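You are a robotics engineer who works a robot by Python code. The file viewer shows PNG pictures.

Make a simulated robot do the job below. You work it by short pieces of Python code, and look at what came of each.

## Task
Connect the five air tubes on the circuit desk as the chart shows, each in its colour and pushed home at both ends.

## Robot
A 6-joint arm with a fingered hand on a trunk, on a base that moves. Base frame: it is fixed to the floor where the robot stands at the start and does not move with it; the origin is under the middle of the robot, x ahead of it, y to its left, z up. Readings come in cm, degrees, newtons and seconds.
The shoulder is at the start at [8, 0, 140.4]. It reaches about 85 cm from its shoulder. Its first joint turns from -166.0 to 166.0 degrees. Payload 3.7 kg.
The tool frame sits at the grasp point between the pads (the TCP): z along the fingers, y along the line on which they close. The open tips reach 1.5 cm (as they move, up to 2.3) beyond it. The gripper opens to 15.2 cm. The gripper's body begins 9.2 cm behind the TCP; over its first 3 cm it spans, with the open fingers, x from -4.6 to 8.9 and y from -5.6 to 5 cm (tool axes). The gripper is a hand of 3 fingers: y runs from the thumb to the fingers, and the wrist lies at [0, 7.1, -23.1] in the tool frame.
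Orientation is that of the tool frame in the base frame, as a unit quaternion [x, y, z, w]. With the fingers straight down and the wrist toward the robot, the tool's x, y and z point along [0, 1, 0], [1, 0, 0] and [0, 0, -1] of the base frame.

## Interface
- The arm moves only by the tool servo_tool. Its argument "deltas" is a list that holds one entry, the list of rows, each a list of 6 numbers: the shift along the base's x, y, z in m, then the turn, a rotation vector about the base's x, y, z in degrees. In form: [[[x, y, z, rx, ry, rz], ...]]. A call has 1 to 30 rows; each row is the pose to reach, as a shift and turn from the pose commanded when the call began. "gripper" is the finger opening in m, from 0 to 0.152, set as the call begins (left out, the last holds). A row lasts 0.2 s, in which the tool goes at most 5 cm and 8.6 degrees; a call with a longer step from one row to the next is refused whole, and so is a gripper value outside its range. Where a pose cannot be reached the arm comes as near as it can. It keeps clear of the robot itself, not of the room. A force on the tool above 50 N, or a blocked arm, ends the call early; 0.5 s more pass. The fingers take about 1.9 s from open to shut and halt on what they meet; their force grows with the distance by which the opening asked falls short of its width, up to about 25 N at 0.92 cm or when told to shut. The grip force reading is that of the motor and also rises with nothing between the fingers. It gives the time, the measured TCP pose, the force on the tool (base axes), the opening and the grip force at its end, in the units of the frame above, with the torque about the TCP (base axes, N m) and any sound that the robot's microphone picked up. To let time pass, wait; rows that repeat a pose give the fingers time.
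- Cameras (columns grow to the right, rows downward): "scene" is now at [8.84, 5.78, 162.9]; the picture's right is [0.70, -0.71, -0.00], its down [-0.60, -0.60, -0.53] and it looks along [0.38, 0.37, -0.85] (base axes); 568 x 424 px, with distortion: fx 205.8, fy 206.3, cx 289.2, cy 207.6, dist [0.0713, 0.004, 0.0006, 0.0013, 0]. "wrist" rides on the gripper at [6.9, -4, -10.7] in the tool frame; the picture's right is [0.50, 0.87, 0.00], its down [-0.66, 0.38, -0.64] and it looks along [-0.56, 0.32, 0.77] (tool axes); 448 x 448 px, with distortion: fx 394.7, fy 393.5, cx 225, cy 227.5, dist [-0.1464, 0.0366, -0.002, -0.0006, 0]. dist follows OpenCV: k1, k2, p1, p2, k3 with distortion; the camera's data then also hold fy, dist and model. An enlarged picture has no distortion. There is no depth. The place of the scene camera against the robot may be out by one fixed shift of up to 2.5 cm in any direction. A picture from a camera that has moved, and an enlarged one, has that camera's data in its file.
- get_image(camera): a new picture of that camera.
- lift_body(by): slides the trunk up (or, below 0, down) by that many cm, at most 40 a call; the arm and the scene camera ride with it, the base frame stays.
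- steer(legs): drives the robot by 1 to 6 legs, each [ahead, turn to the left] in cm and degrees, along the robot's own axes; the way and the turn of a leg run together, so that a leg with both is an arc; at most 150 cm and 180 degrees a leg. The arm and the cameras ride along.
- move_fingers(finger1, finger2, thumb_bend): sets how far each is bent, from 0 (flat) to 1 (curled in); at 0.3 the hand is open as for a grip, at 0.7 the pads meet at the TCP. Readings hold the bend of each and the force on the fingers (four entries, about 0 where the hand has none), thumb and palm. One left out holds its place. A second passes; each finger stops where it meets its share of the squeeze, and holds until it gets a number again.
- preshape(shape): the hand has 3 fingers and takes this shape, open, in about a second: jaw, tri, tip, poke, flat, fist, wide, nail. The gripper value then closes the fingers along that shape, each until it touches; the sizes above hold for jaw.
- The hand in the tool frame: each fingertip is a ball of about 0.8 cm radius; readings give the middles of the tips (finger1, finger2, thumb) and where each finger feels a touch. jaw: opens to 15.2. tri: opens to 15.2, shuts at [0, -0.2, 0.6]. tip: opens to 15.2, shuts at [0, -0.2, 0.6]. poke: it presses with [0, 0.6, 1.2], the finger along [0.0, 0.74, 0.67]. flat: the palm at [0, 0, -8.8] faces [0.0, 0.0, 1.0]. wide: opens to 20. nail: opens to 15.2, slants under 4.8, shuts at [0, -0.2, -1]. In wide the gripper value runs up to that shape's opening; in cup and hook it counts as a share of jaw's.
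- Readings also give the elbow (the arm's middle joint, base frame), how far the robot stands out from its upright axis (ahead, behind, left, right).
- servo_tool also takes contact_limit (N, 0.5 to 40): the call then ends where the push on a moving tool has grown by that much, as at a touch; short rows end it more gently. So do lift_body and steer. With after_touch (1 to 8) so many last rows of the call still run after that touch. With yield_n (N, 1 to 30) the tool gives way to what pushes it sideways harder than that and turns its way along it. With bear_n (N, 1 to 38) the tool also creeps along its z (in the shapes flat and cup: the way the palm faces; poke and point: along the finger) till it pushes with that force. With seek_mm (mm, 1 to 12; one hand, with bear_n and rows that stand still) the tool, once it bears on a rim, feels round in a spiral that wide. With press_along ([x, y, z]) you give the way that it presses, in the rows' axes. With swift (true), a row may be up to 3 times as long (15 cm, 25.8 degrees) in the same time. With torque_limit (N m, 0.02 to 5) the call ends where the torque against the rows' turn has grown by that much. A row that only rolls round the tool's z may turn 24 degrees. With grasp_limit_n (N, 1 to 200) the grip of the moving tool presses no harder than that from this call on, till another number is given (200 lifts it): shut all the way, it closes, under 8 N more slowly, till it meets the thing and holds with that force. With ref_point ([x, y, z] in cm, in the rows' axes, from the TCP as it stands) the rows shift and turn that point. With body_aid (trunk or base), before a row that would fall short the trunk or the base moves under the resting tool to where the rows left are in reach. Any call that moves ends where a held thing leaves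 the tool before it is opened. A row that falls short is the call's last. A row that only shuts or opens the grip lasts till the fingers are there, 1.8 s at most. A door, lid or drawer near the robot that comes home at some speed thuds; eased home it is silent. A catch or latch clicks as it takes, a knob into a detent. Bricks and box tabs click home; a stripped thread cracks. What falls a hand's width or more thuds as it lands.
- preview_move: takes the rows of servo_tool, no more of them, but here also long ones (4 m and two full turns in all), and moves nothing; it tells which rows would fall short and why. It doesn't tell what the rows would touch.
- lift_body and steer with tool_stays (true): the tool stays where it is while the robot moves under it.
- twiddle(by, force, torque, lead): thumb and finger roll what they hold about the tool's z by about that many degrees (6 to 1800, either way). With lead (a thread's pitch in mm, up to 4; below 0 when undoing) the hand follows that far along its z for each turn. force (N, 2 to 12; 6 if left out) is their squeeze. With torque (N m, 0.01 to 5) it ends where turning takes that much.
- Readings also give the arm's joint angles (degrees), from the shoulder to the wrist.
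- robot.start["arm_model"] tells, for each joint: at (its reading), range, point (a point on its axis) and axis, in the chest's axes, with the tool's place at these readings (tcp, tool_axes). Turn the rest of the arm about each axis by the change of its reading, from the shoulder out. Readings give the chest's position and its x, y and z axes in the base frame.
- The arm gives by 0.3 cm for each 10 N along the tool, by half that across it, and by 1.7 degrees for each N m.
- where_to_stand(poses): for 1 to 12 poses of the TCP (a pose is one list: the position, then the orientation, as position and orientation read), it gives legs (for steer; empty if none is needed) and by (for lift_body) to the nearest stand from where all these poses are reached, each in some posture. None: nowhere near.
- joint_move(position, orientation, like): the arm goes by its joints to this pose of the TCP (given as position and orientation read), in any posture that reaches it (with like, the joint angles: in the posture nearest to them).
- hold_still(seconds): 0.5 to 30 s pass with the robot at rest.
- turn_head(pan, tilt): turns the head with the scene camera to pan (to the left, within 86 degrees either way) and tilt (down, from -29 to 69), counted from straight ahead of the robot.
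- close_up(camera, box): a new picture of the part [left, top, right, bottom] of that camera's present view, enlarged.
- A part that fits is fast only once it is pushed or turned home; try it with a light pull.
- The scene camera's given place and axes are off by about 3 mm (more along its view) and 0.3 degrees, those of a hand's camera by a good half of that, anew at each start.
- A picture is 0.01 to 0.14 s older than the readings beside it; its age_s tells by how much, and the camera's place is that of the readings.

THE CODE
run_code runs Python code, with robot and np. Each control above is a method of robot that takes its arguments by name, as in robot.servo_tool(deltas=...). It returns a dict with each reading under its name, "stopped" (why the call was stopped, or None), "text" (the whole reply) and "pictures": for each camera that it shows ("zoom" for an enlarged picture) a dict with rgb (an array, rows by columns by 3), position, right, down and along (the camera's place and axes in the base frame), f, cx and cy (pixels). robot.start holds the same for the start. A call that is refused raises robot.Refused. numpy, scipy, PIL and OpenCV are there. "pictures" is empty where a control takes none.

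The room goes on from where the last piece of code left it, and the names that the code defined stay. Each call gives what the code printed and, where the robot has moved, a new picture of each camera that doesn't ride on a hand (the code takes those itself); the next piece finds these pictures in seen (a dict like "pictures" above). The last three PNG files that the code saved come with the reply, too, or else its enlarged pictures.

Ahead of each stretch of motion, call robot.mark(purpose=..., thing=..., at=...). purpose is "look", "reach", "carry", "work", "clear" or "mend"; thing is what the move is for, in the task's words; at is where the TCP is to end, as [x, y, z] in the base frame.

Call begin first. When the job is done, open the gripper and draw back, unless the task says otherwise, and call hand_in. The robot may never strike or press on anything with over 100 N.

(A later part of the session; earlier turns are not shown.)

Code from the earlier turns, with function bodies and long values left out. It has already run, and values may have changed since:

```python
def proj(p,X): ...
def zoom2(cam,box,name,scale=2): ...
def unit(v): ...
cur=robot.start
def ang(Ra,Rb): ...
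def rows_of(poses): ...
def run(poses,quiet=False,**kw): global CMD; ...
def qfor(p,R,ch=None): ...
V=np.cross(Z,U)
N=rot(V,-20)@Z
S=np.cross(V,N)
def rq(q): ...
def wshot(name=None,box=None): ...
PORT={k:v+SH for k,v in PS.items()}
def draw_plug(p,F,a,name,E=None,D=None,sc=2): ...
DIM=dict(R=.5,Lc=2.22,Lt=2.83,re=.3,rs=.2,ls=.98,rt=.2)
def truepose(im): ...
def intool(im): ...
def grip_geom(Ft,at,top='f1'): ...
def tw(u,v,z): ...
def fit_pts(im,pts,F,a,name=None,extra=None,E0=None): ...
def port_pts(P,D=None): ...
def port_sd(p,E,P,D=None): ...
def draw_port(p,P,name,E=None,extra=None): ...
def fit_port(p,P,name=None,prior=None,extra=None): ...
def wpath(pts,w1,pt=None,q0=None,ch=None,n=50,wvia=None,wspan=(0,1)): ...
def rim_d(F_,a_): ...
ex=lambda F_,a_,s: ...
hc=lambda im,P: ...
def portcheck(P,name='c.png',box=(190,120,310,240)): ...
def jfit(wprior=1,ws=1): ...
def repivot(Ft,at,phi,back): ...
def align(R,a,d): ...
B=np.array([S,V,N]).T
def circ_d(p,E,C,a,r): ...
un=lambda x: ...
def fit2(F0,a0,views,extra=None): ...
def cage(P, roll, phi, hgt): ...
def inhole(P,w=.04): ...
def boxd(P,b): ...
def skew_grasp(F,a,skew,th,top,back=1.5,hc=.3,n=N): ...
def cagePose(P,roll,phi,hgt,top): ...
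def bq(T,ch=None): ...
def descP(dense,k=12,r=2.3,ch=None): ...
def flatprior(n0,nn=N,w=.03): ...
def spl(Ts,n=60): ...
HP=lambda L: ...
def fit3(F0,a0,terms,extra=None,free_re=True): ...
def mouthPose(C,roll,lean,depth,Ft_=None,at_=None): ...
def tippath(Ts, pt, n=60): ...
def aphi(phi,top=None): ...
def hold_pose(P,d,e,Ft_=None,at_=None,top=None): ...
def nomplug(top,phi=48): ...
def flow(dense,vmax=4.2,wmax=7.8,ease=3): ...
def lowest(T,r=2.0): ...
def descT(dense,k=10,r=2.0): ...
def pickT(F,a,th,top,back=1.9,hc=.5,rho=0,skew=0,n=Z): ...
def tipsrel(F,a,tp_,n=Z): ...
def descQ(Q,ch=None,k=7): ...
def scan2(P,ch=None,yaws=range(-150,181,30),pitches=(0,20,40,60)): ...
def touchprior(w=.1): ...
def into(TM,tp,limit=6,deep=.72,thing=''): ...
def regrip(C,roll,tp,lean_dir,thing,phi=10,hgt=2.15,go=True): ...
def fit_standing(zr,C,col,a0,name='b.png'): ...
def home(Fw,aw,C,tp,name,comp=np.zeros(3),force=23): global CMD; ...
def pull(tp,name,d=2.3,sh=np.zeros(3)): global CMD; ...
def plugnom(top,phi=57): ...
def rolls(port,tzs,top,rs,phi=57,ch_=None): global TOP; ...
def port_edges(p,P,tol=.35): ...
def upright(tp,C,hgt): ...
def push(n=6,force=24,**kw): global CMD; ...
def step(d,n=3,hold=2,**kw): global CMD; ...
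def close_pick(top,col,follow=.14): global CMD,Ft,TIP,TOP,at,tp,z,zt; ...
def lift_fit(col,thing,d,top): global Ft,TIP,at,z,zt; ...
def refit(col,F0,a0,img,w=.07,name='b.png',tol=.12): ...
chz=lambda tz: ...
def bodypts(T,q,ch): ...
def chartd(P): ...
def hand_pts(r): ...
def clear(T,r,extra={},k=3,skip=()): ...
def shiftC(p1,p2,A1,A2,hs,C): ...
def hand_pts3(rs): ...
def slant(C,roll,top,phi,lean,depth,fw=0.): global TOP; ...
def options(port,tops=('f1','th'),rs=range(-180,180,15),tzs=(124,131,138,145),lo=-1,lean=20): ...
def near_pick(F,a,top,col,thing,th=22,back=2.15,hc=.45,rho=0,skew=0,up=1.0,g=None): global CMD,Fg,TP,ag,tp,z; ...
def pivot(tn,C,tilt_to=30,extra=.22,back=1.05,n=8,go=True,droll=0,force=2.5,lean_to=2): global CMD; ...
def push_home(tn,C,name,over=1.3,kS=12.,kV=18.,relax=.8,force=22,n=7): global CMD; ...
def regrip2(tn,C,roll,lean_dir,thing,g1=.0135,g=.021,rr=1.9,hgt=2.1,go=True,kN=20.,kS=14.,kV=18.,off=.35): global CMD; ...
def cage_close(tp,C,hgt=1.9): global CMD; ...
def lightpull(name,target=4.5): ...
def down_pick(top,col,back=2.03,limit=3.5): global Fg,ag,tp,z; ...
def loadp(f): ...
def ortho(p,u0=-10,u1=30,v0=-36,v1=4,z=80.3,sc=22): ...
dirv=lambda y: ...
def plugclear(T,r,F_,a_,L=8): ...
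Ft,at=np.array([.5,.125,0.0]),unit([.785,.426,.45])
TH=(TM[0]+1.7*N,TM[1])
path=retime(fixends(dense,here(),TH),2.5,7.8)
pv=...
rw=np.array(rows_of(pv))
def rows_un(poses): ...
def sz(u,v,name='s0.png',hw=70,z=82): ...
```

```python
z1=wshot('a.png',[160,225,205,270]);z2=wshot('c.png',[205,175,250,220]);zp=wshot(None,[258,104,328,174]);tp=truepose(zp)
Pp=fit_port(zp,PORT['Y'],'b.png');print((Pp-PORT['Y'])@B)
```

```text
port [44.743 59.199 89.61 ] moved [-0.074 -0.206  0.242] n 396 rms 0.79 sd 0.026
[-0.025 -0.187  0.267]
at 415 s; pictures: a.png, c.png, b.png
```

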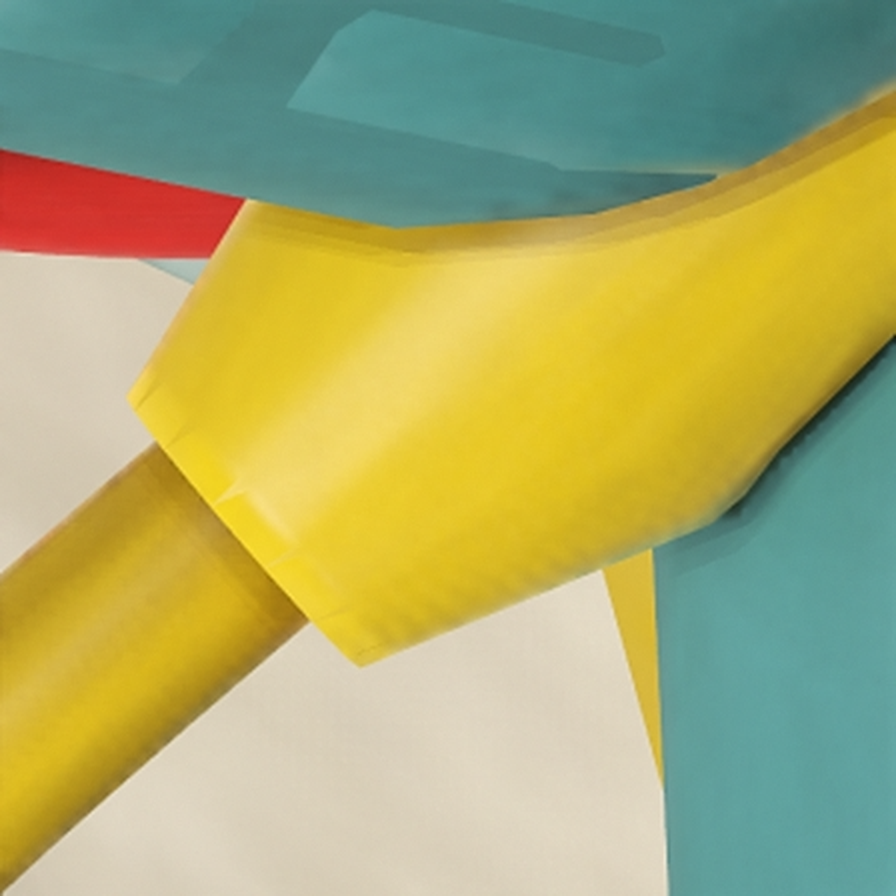

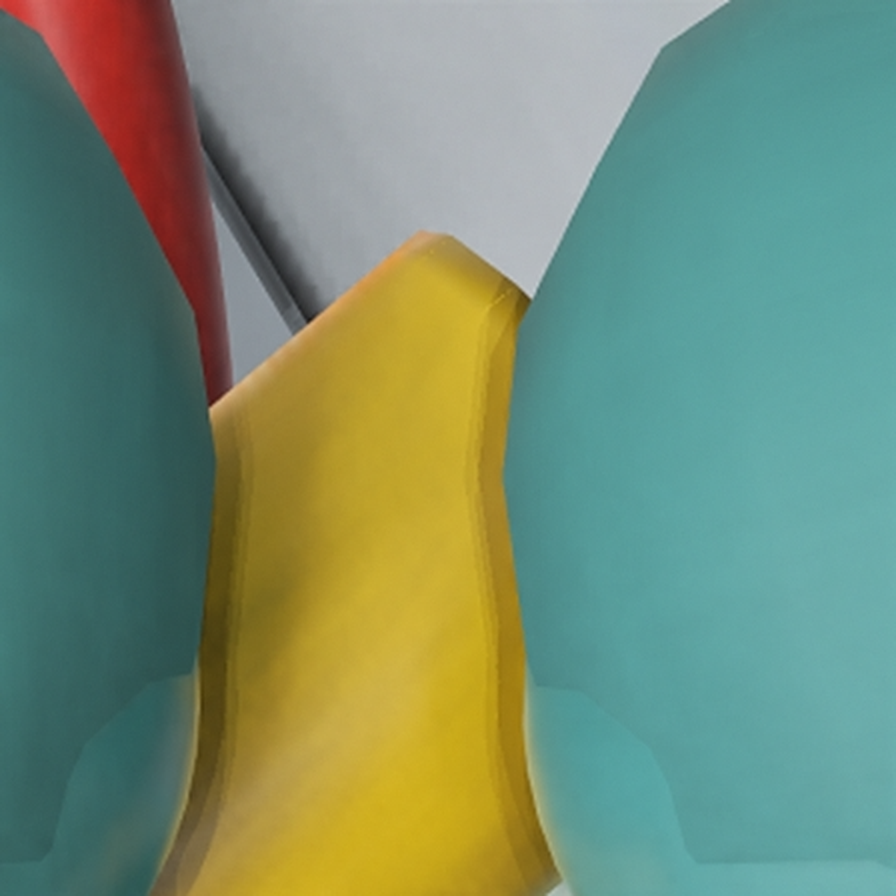

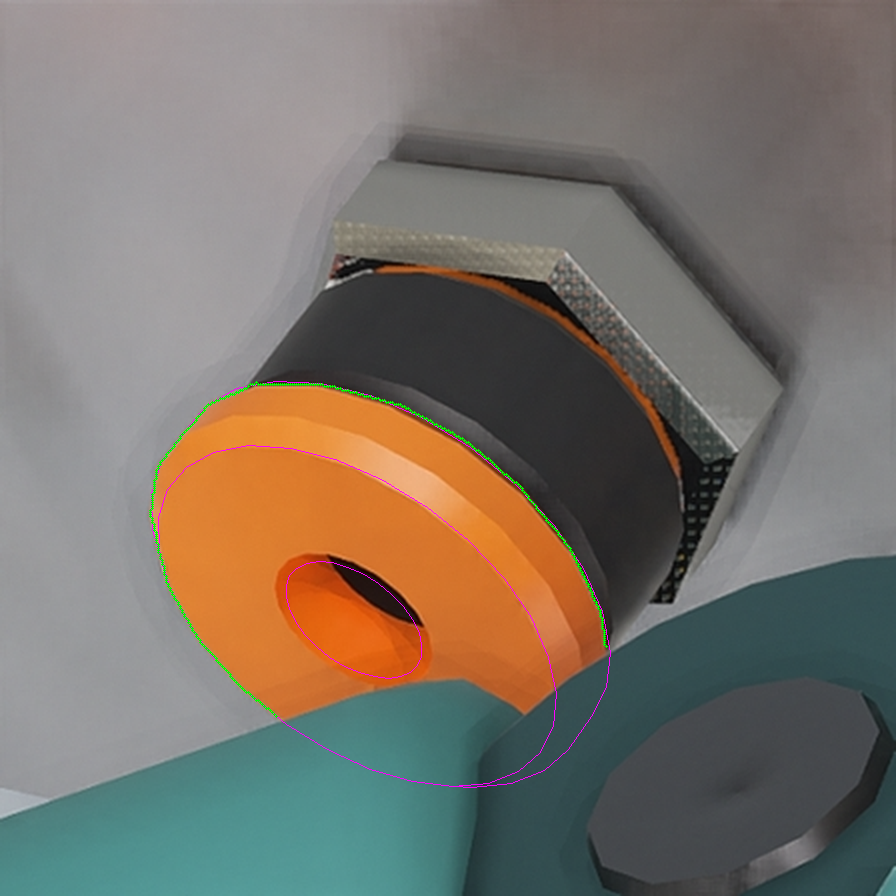

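```python
t1,t2=intool(z1),intool(z2)
S1=HP([(246,200),(213,257),(180,312),(150,362),(127,400),(361,668),(420,644),(510,607),(603,570),(652,549),(718,520)])
R1=HP([(156,439),(190,477),(218,506),(268,568),(308,618),(340,650)])
S2=HP([(211,407),(260,367),(312,323),(370,274),(422,232),(447,235),(485,263),(530,298),(560,883)])
Ft,at=fit3(Ft,at,[(t1,S1,.8,'s'),(t1,R1,.8,'c'),(t2,S2,.8,'s')],touchprior(.12));grip_geom(Ft,at,'f1');TIP=Ft+DIM['ls']*at
draw_plug(t1,Ft,at,'a.png',S1);draw_plug(t2,Ft,at,'b.png',S2)
C=Pp;print('tip now',(tp[0]+tp[1]@TIP-C)@B,'axis',(tp[1]@at)@B)
TM=mouthPose(C,-80,20,0);print(rq(qfor(*TM)),'turn',ang(TM[1],tp[1]),clear((TM[0]-.3*N,TM[1]),1.2))
```

```text
[ 1.   0.1 -0.2 -0.4  0.4 -0.1 -0.  -0.   0.6  0.1 -0.1  0.6 -0.6 -2.3 -0.6  1.4  0.2  0.2 -0.5 -0.5 -0.5  7.4  7.2 -0.8 -1.4 -0.1 -0.   0.9 -0.4  0.  -0. ] sd [0.003 0.017 0.012 0.007 0.005]
plug in tool [0.415 0.148 0.024] [0.742 0.442 0.504] phi 59.7 lat -0.08 yaw 0.6
   f1 (fwd,lat,up) [0.186 0.059 1.27 ]
   f2 (fwd,lat,up) [-1.355  1.088  0.413]
   th (fwd,lat,up) [-1.408 -0.925  0.399]
   touch f1 [0.119 0.109 0.361]
   touch f2 [-1.224  0.397 -0.176]
   touch th [-1.234 -0.405 -0.138]
tip now [0.088 0.229 1.501] axis [ 0.018 -0.304 -0.953]
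(29, -8, 102, 78, -84, 114) turn 4.625865625804535 [(0.22, 'f1t', 'Y'), (0.64, 'f1k', 'shu'), (2.08, 'thk', 'A')]
at 415 s; pictures: a.png, b.png
```

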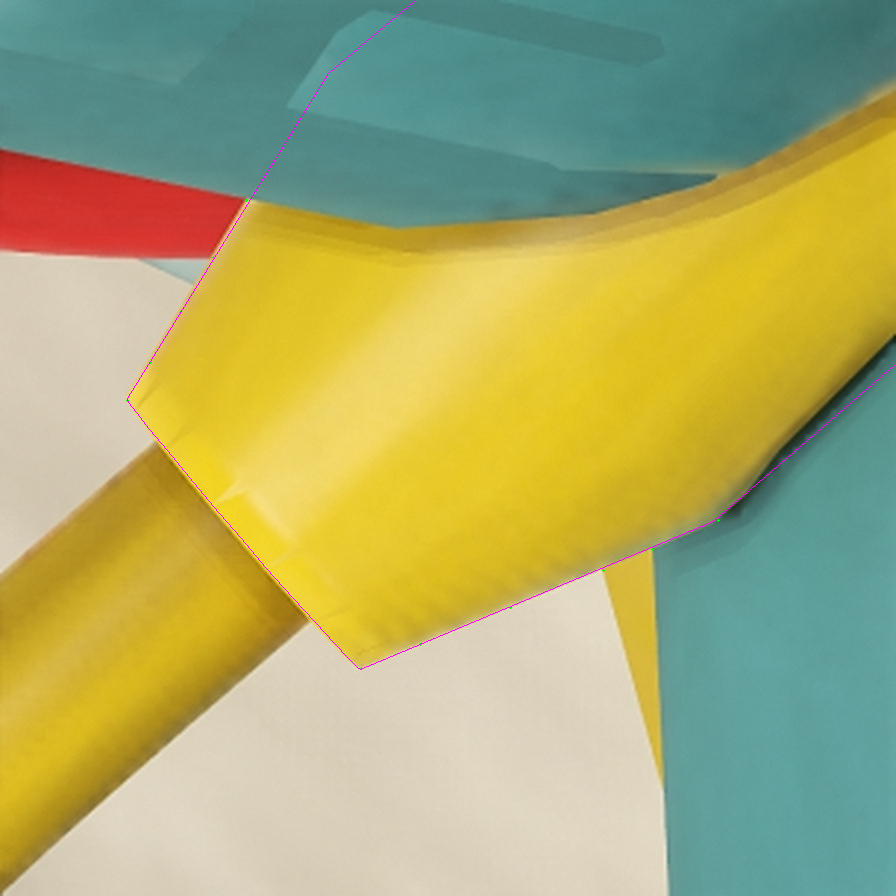

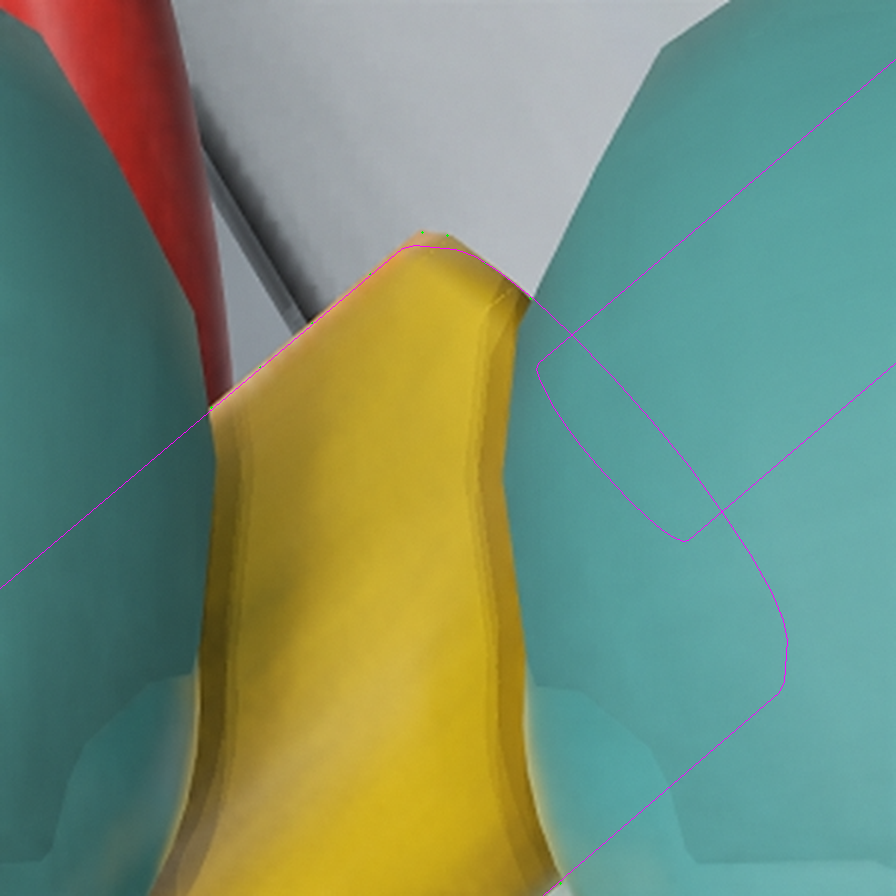

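```python
TM=mouthPose(C,-81,19.5,0);CMD=tp
r=into(TM,tp,limit=3.5,deep=.5,thing='yellow plug into shuttle valve Y')
zn=wshot('b.png',[205,140,295,230]);tn=truepose(zn);print('tip',(tn[0]+tn[1]@TIP-C)@B,'axis',(tn[1]@at)@B)
z1=wshot('a.png',[155,228,200,273]);z2=wshot('c.png',[205,175,250,220])
```

```text
t 417.0 stop None p [44.0, 59.79, 90.51] F [-1.3, 0.2, 2.1] M [0.0, 0.02, -0.02] gap 0.72 grip 13.1 q [29.0, -7.9, 0.0, 101.1, 78.5, -83.4, 113.3]
   tips [[0.87, 0.52, -1.17], [-0.95, 0.59, -1.04], [0.01, -1.18, -1.01]] ff [11.1, 10.5, 0.0, 0.0, 11.9, 0.0] bend [0.74, 0.74, 0.6] chest [7.16, 44.45, 139.75]
   >> touch: [[0.52, 0.2, -0.39], [-0.77, -0.01, -0.46], [-0.43, -0.72, -0.5]]
   >> joints allow a turn about the tool's z of: [50.0, -50.0]
F [-0.44   0.458  2.395]
tip [-0.107  0.032 -0.354] axis [ 0.052 -0.329 -0.943]
at 417 s; pictures: scene, b.png, a.png, c.png
```

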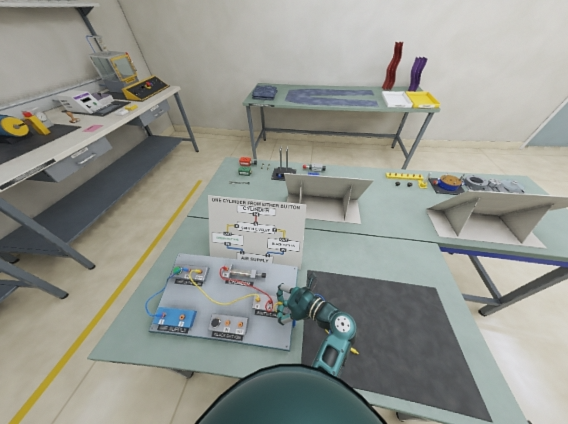

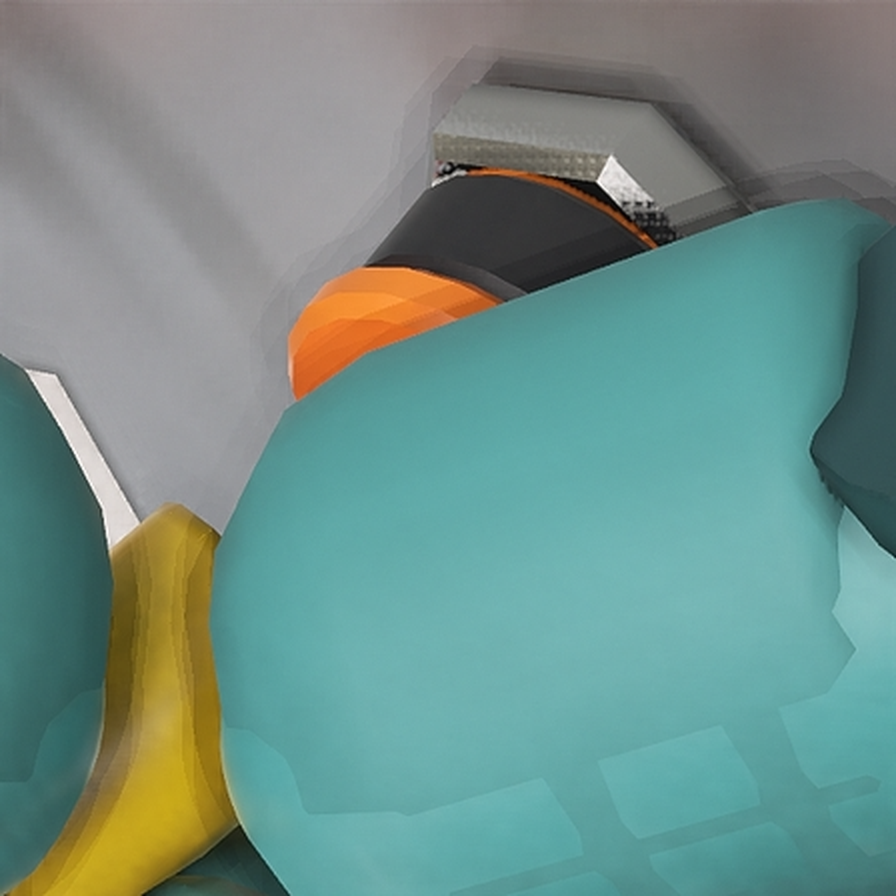

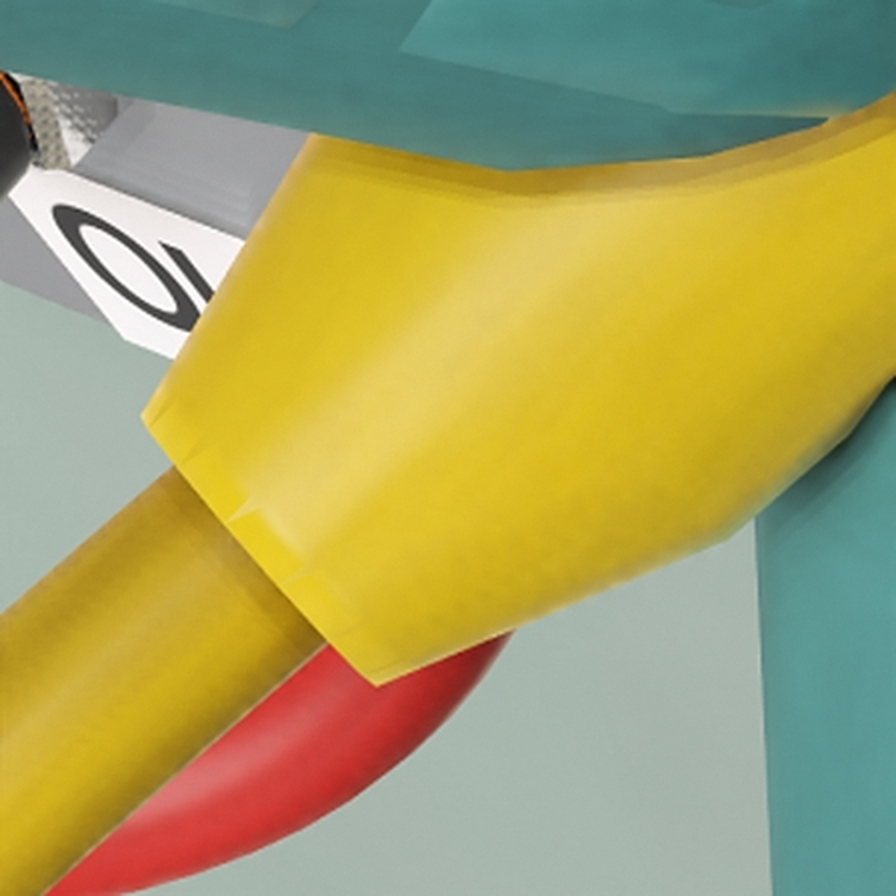

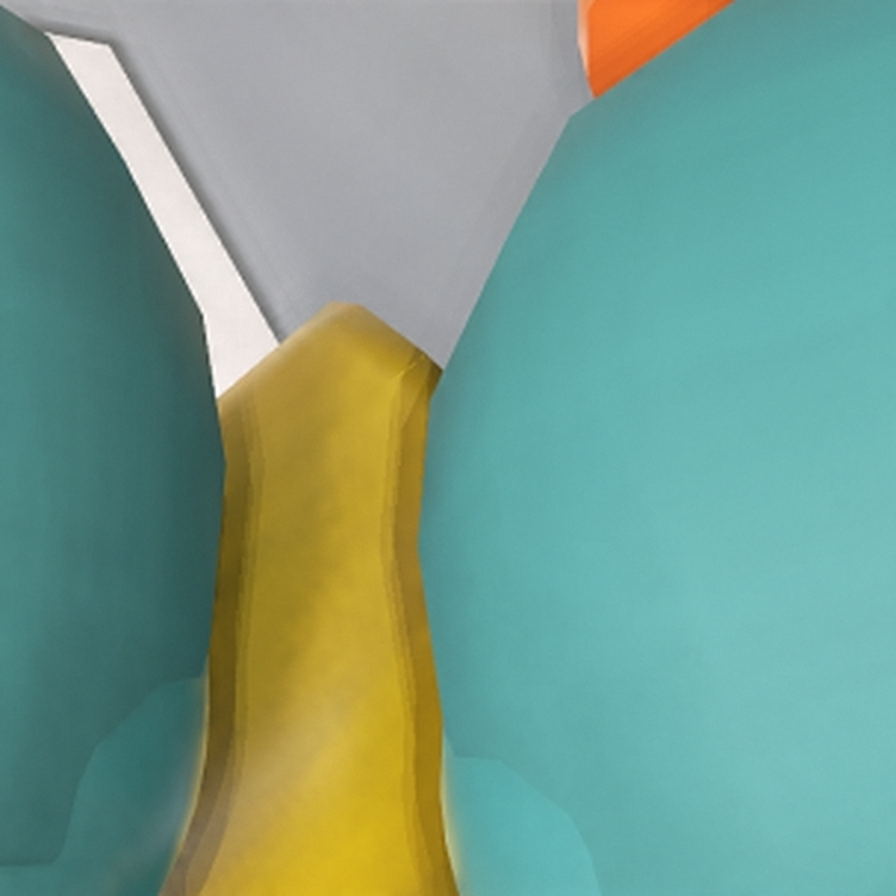

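```python
HX=[(380,160),(334,221),(334,254),(565,250),(547,281),(611,186)];HH=[-1.3,-.98,-.88,-.98,-.88,-1.3]
d=shiftC(zp,zn,HX,[(478,84),(434,133),(435,161),(612,154),(597,181),(650,102)],HH,C);C1=C+d
t1,t2=intool(z1),intool(z2)
S1=HP([(309,133),(245,241),(212,297),(176,358),(141,418),(377,687),(440,660),(514,630),(620,585),(722,541),(754,516)])
R1=HP([(174,464),(200,492),(227,522),(286,585),(328,643),(355,668)])
S2=HP([(218,400),(250,371),(282,343),(310,320),(385,325),(415,347),(442,369)])
Ft,at=fit3(Ft-.15*at,at,[(t1,S1,.8,'s'),(t1,R1,.8,'c'),(t2,S2,.8,'s')],touchprior(.12));grip_geom(Ft,at,'f1');TIP=Ft+DIM['ls']*at
print('tip',(tn[0]+tn[1]@TIP-C1)@B,'axis',(tn[1]@at)@B);draw_port(zn,C1,'b.png',extra=(tn[0]+tn[1]@Ft,tn[1]@at))
Ts=pivot(tn,C1,25,extra=.2,back=1.1,go=False,lean_to=3)
```

```text
[-0.  -0.5  0.  -0.  -0.1 -0.8 -0.   0.9 -0.  -0.2  0.2  0.6  0.2 -0.   0.4  0.1  0.1 -1.  -0.4  0.3  0.2] shift [-0.034  0.045  0.038]
[ 1.2  0.5  0.1 -0.3 -1.   0.2 -0.1  0.5  0.3 -0.4 -0.3  0.5 -0.5 -0.9 -0.1  1.6 -0.5 -0.9 -0.1  0.2  0.2  1.6 -0.2 -0.8 -0.3  0.5  0.1  0.5 -0.7] sd [0.001 0.012 0.006 0.005 0.002]
plug in tool [ 0.256  0.062 -0.05 ] [0.724 0.443 0.528] phi 58.1 lat -0.07 yaw 1.2
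   f1 (fwd,lat,up) [0.056 0.136 1.348]
   f2 (fwd,lat,up) [-1.162  1.1    0.39 ]
   th (fwd,lat,up) [-1.236 -0.912  0.406]
   touch f1 [0.073 0.002 0.446]
   touch f2 [-0.992  0.467 -0.157]
   touch th [-1.081 -0.315 -0.128]
tip [-0.107  0.1   -0.228] axis [ 0.038 -0.304 -0.952]
pivot point from [-0.186  0.726  1.732] to [ 0.012 -0.091  1.759] tilt 40.270176874218635
[(29, -8, 102, 77, -83, 113), (23, -13, 114, 64, -74, 117)] [[(0.42, 'f1t', 'Y'), (0.91, 'f1k', 'shu'), (2.2, 'thk', 'A')], [(0.86, 'f1t', 'Y'), (1.5, 'f1d', 'shu'), (2.43, 'thk', 'A')], [(1.09, 'f1t', 'Y'), (1.77, 'f1d', 'shu'), (2.43, 'thk', 'A')]]
at 417 s; pictures: b.png
```

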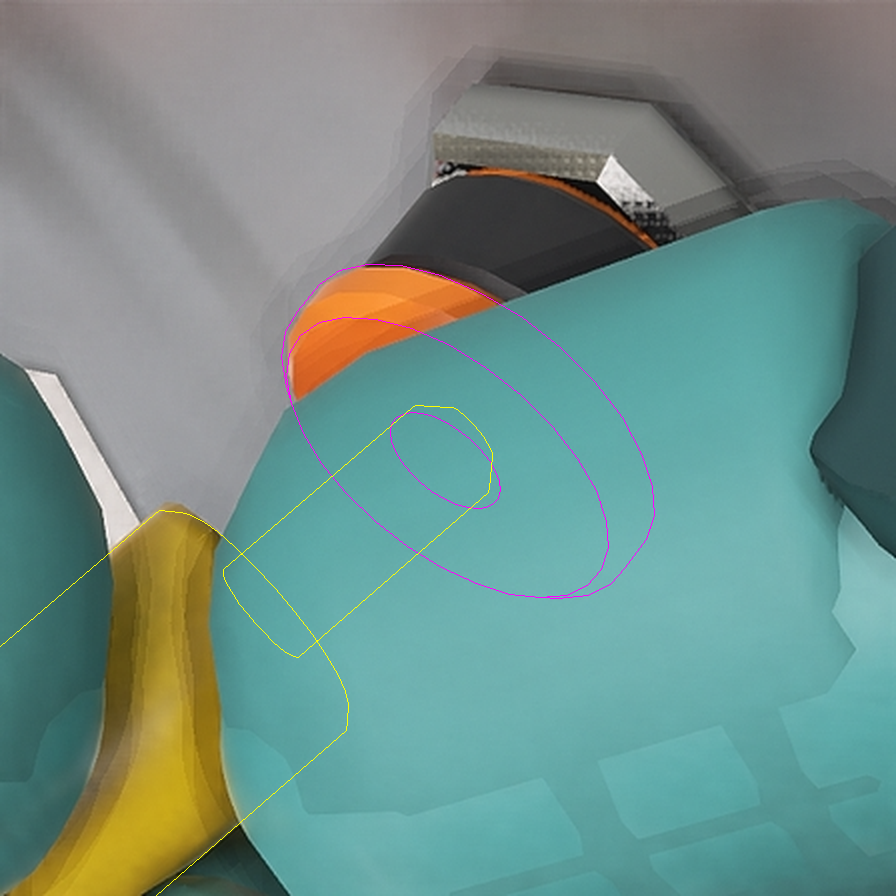

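```python
Ts=pivot(tn,C1-.04*S+.03*V,25,extra=.2,back=1.05,go=False,lean_to=3)
robot.mark(purpose='work',thing='stand the yellow plug upright in Y',at=[float(x) for x in Ts[-1][0]])
CMD=tn;r=run(Ts+[Ts[-1]],bear_n=3.0,press_along=[float(x) for x in -N],grasp_limit_n=6,gripper=0.0);print('F',np.array(cur['wrist_force'])@B)
zn=wshot('a.png',[160,130,300,270]);tn=truepose(zn);zr=wshot('c.png',[165,218,225,278])
```

```text
pivot point from [-0.144  0.68   1.685] to [ 0.012 -0.094  1.709] tilt 40.270176874218635
[(29, -8, 102, 77, -83, 113), (23, -13, 114, 64, -74, 117)] [[(0.41, 'f1t', 'Y'), (0.91, 'f1k', 'shu'), (2.18, 'thk', 'A')], [(0.83, 'f1t', 'Y'), (1.5, 'f1d', 'shu'), (2.37, 'thk', 'A')], [(1.05, 'f1t', 'Y'), (1.76, 'f1d', 'shu'), (2.36, 'thk', 'A')]]
t 418.9 stop None p [44.36, 58.98, 90.49] F [-1.7, 2.1, 3.0] M [0.04, 0.03, 0.0] gap 0.51 grip 6.0 q [22.8, -13.2, 0.0, 113.9, 64.5, -74.0, 116.6]
   tips [[0.5, 0.35, -1.31], [-1.09, 0.61, -0.97], [-0.04, -1.28, -0.89]] ff [0.1, 9.5, 0.1, 0.1, 9.2, 0.0] bend [0.77, 0.73, 0.6] chest [7.15, 44.49, 139.74]
   >> touch: [-, [-0.93, -0.06, -0.55], [-0.39, -0.72, -0.48]]
   >> joints allow a turn about the tool's z of: [40.0, -60.0]
F [-0.141  2.399  3.244]
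at 419 s; pictures: scene, a.png, c.png
```

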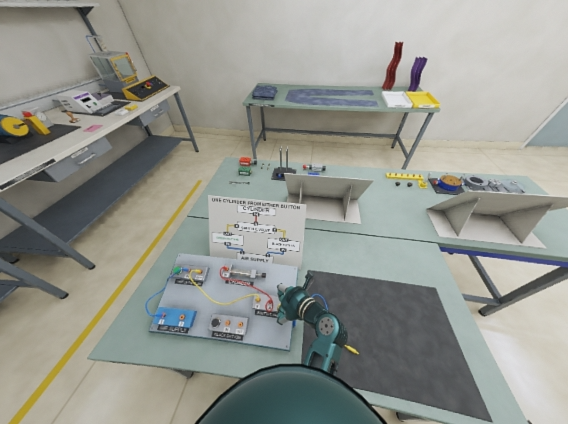

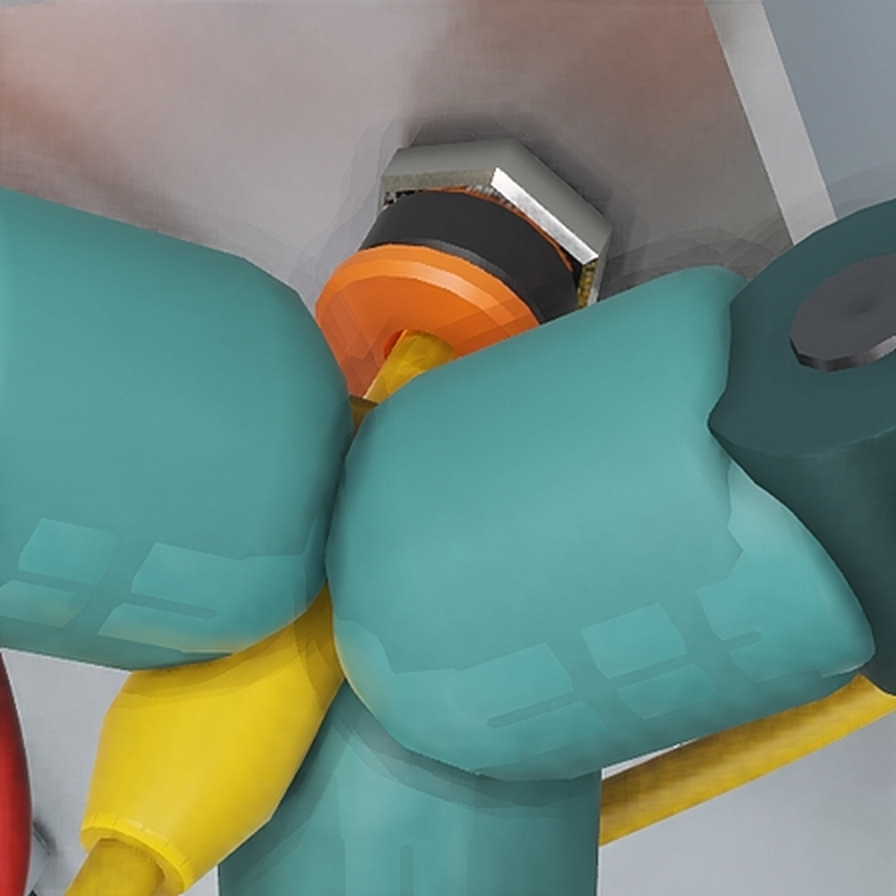

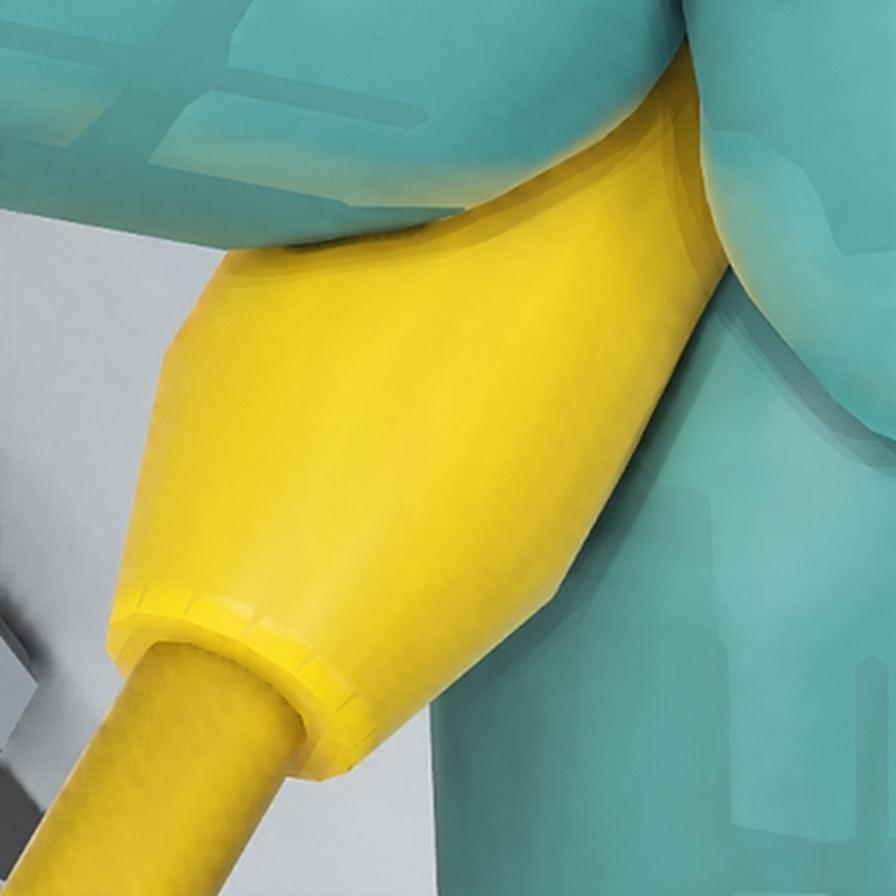

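```python
d=shiftC(zp,zn,HX+[(737,452),(782,388)],[(398,148),(384,174),(385,193),(498,168),(491,183),(515,139),(598,259),(611,229)],HH+[-.98,-1.3],C);C2=C+d
S1=HP([(227,251),(196,303),(165,356),(138,480),(110,618),(107,650),(125,679),(287,775),(320,780),(351,771),(431,701),(492,649),(553,597),(615,485),(680,360),(727,272)])
R1=HP([(107,650),(112,624),(143,613),(187,617),(240,636),(292,671),(333,714),(354,748),(351,771),(320,780),(287,775),(125,679)])
F,a=fit3(C2+.7*N,unit(-N-.08*V),[(zr,S1,1.,'s'),(zr,R1,1.5,'c')],lambda F_,a_:inhole(C2,.04)(F_,a_))
print('tip',(F+a*DIM['ls']-C2)@B,'axis',a@B);draw_plug(zn,F,a,'a.png')
Ft,at=tn[1].T@(F-tn[0]),tn[1].T@a;grip_geom(Ft,at)
```

```text
[ 0.8  0.3 -1.   0.2 -0.  -0.2 -0.1 -0.1  0.7  0.  -0.9 -0.  -0.4 -0.3  1.1 -0.  -0.5 -0.9  0.4  0.1  0.1 -0.2  0.6  0.3 -0.6  1.7  0.7] shift [-0.004  0.209  0.085]
[ 0.1 -0.1 -0.3 -0.4 -0.2  0.4  0.  -3.4 -0.1  0.3  0.4  1.1  1.8  0.5 -1.2 -1.8  0.2 -0.4 -0.1  0.9  1.3  0.3 -1.2 -0.7  0.1 -0.2 -0.5 -0.1  0.2 -0.2 -0.1
  0.4] sd [0.021 0.023 0.007 0.032 0.01 ]
tip [-0.002  0.013 -0.263] axis [ 0.041 -0.061 -0.997]
plug in tool [-0.159 -0.222  0.32 ] [0.431 0.226 0.873] phi 29.1 lat -0.11 yaw -1.1
   f1 (fwd,lat,up) [-1.01   0.13   1.543]
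   f2 (fwd,lat,up) [-1.34   1.157  0.299]
   th (fwd,lat,up) [-1.245 -1.002  0.206]
   touch f2 [-1.056  0.506 -0.084]
   touch th [-0.911 -0.333 -0.007]
at 419 s; pictures: a.png
```

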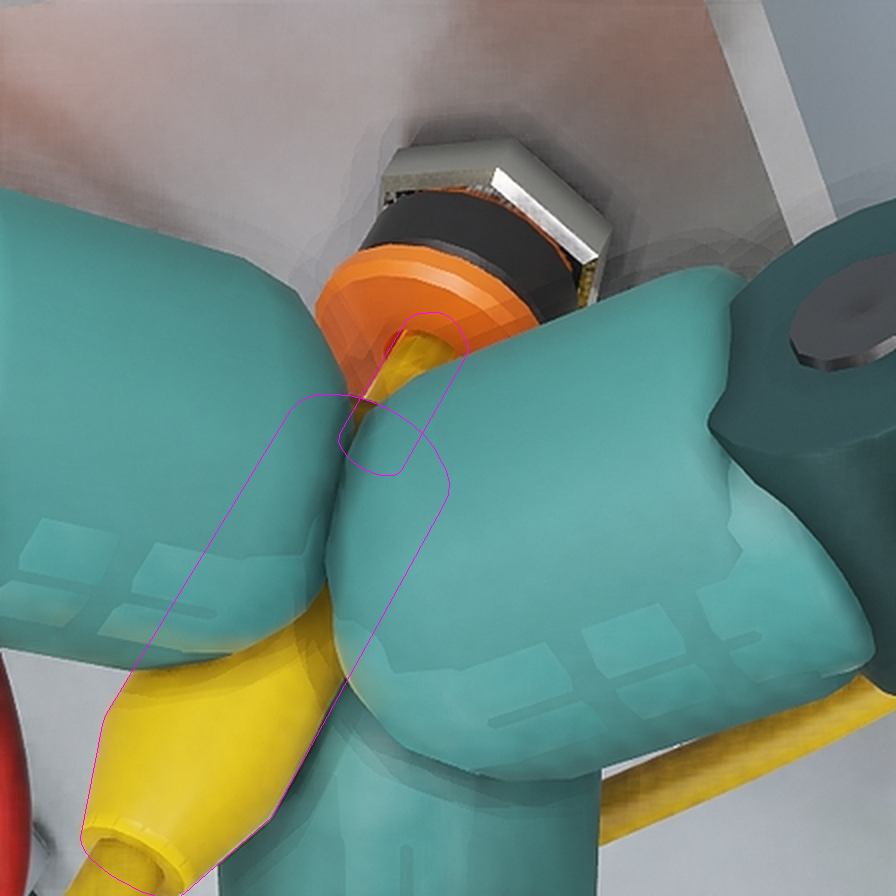

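```python
robot.mark(purpose='work',thing='start the yellow plug into Y',at=[float(x) for x in tn[0]-.25*N])
r=push(8,9.5,grasp_limit_n=10)
zn=wshot('a.png',[160,130,300,270]);tn2=truepose(zn);zr=wshot('c.png',[165,218,225,278]);print((tn2[0]-tn[0])@B)
```

```text
t 420.8 stop None p [44.5, 58.9, 90.39] F [-3.9, 3.3, 7.5] M [0.05, -0.02, 0.01] gap 0.51 grip 10.2 q [22.8, -13.0, 0.0, 113.0, 64.8, -73.7, 116.0]
   tips [[0.47, 0.25, -1.37], [-1.09, 0.61, -0.97], [-0.04, -1.28, -0.89]] ff [3.4, 13.4, 0.0, 0.1, 12.8, 0.0] bend [0.77, 0.73, 0.6] chest [7.09, 44.44, 139.69]
   >> mean force: [-3.8, 2.41, 5.93]
   >> touch: [[-0.2, -0.1, -0.83], [-0.87, -0.06, -0.49], [-0.38, -0.76, -0.48]]
   >> joints allow a turn about the tool's z of: [40.0, -60.0]
F [-0.4    4.018  8.127] heard None
[-0.102 -0.046 -0.32 ]
at 421 s; pictures: scene, a.png, c.png
```

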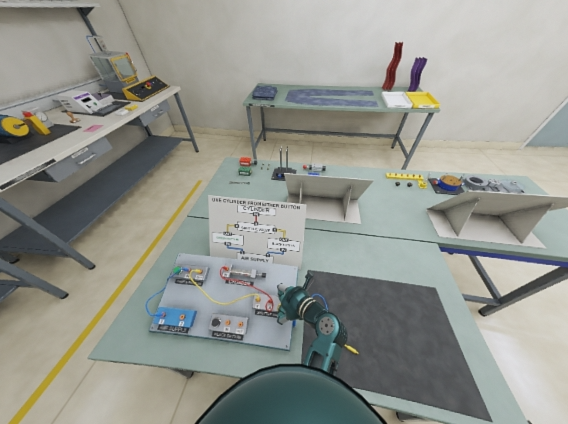

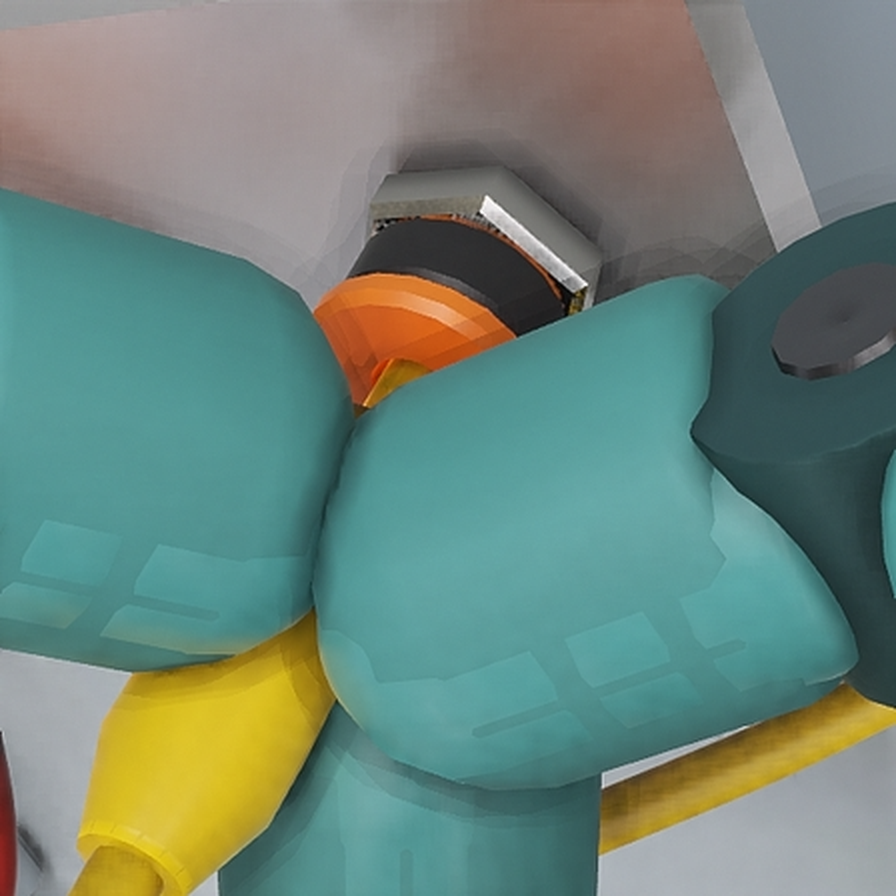

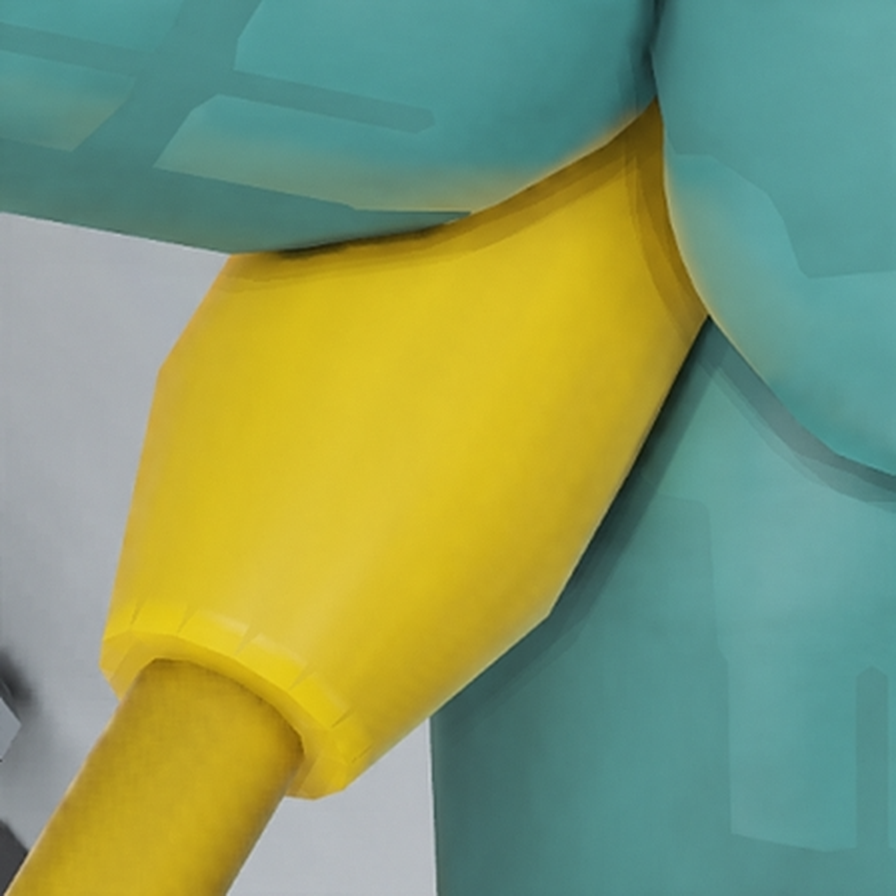

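```python
tn=tn2
d=shiftC(zp,zn,HX+[(737,452),(782,388)],[(387,175),(372,201),(372,220),(486,196),(479,211),(503,165),(588,284),(601,254)],HH+[-.98,-1.3],C);C2=C+d
S1=HP([(229,255),(195,312),(160,371),(132,500),(104,635),(101,667),(119,697),(284,795),(316,799),(347,789),(429,717),(490,665),(549,615),(610,505),(670,390),(706,322)])
R1=HP([(101,667),(106,641),(137,630),(181,634),(234,654),(287,689),(328,732),(350,766),(347,789),(316,799),(284,795),(119,697)])
F,a=fit3(C2+.5*N,a,[(zr,S1,1.,'s'),(zr,R1,1.5,'c')],lambda F_,a_:inhole(C2,.04)(F_,a_));dep=-(F+a*DIM['ls']-C2)@N
print('tip',(F+a*DIM['ls']-C2)@B,'axis',a@B)
ld=unit(-S+.2*V)
if dep>.38:
    r=regrip2(tn,C2,-80,ld,'yellow plug in Y',off=.25)
    zs=wshot('a.png',[170,120,300,290]);tp=truepose(zs)
    C3=fit_port(zs,C2,'c.png',prior=.15);F,a=fit_standing(zs,C3,'y',unit(-N-.15*ld))
```

```text
[-0.1  0.  -1.5  0.2  0.2 -0.3  0.1 -0.2  0.8 -0.1 -0.3  0.1 -0.5  0.   1.3  0.2 -0.1 -0.7  0.7  0.4  0.4 -0.2 -0.1 -0.3 -1.   1.  -0.2] shift [-0.094  0.138  0.014]
[ 0.2 -0.1 -0.4 -0.5 -0.2  0.3 -0.  -2.2  0.   0.2  0.3  1.   1.8  0.3 -1.2 -1.8  0.1 -0.3  0.   0.9  1.1  0.2 -1.3 -0.5  0.1 -0.1 -0.3 -0.1  0.2 -0.4 -0.1
  0.5] sd [0.02  0.024 0.007 0.033 0.009]
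tip [ 0.006  0.008 -0.444] axis [ 0.038 -0.056 -0.998]
9 rows; qmin [ -4. -19. 113.  24. -74. 116.] qmax [ 23. -13. 125.  65. -55. 137.] end [ -4. -19. 125.  24. -55. 137.] maxstep 11.9
[[(0.97, 'f1t', 'Y'), (1.4, 'f1d', 'shu')], [(1.34, 'f1t', 'Y'), (1.97, 'thk', 'A')]] [[(1.46, 'thk', 'A'), (1.58, 'tht', 'Y')], [(1.02, 'thk', 'A'), (1.45, 'tht', 'Y')]]
t 422.2 stop None p [44.25, 59.0, 90.73] F [0.4, -0.9, -0.4] M [0.03, 0.03, -0.01] gap 1.45 grip 0.0 q [13.0, -16.7, 0.0, 121.6, 50.0, -65.4, 122.8]
   tips [[1.29, 0.75, -0.98], [-1.34, 0.79, -0.93], [-0.01, -1.62, -1.06]] ff [0.0, 0.2, 0.0, 0.0, 0.1, 0.0] bend [0.72, 0.72, 0.58] chest [7.24, 44.56, 139.78]
   >> joints allow a turn about the tool's z of: [30.0, -70.0]
t 423.2 stop None p [44.09, 59.31, 90.72] F [0.2, -1.8, -0.1] M [-0.03, 0.03, 0.03] gap 2.07 grip 0.1 q [-4.9, -19.1, 0.0, 126.0, 22.2, -54.7, 138.6]
   tips [[1.58, 0.9, -0.94], [-1.57, 0.89, -1.01], [0.05, -1.87, -1.0]] ff [0.1, 0.1, 0.0, 0.1, 0.0, 0.0] bend [0.71, 0.71, 0.56] chest [7.34, 44.5, 139.77]
   >> joints allow a turn about the tool's z of: [20.0, -80.0]
port [44.75  59.32  89.738] moved [0.127 0.005 0.148] n 212 rms 0.43 sd 0.040
standing: free tip [-0.168  0.059 -0.648] | tip [-0.093  0.023 -0.615] axis [ 0.134 -0.191 -0.972] med 0.37
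at 423 s; pictures: scene, a.png, c.png, b.png
```

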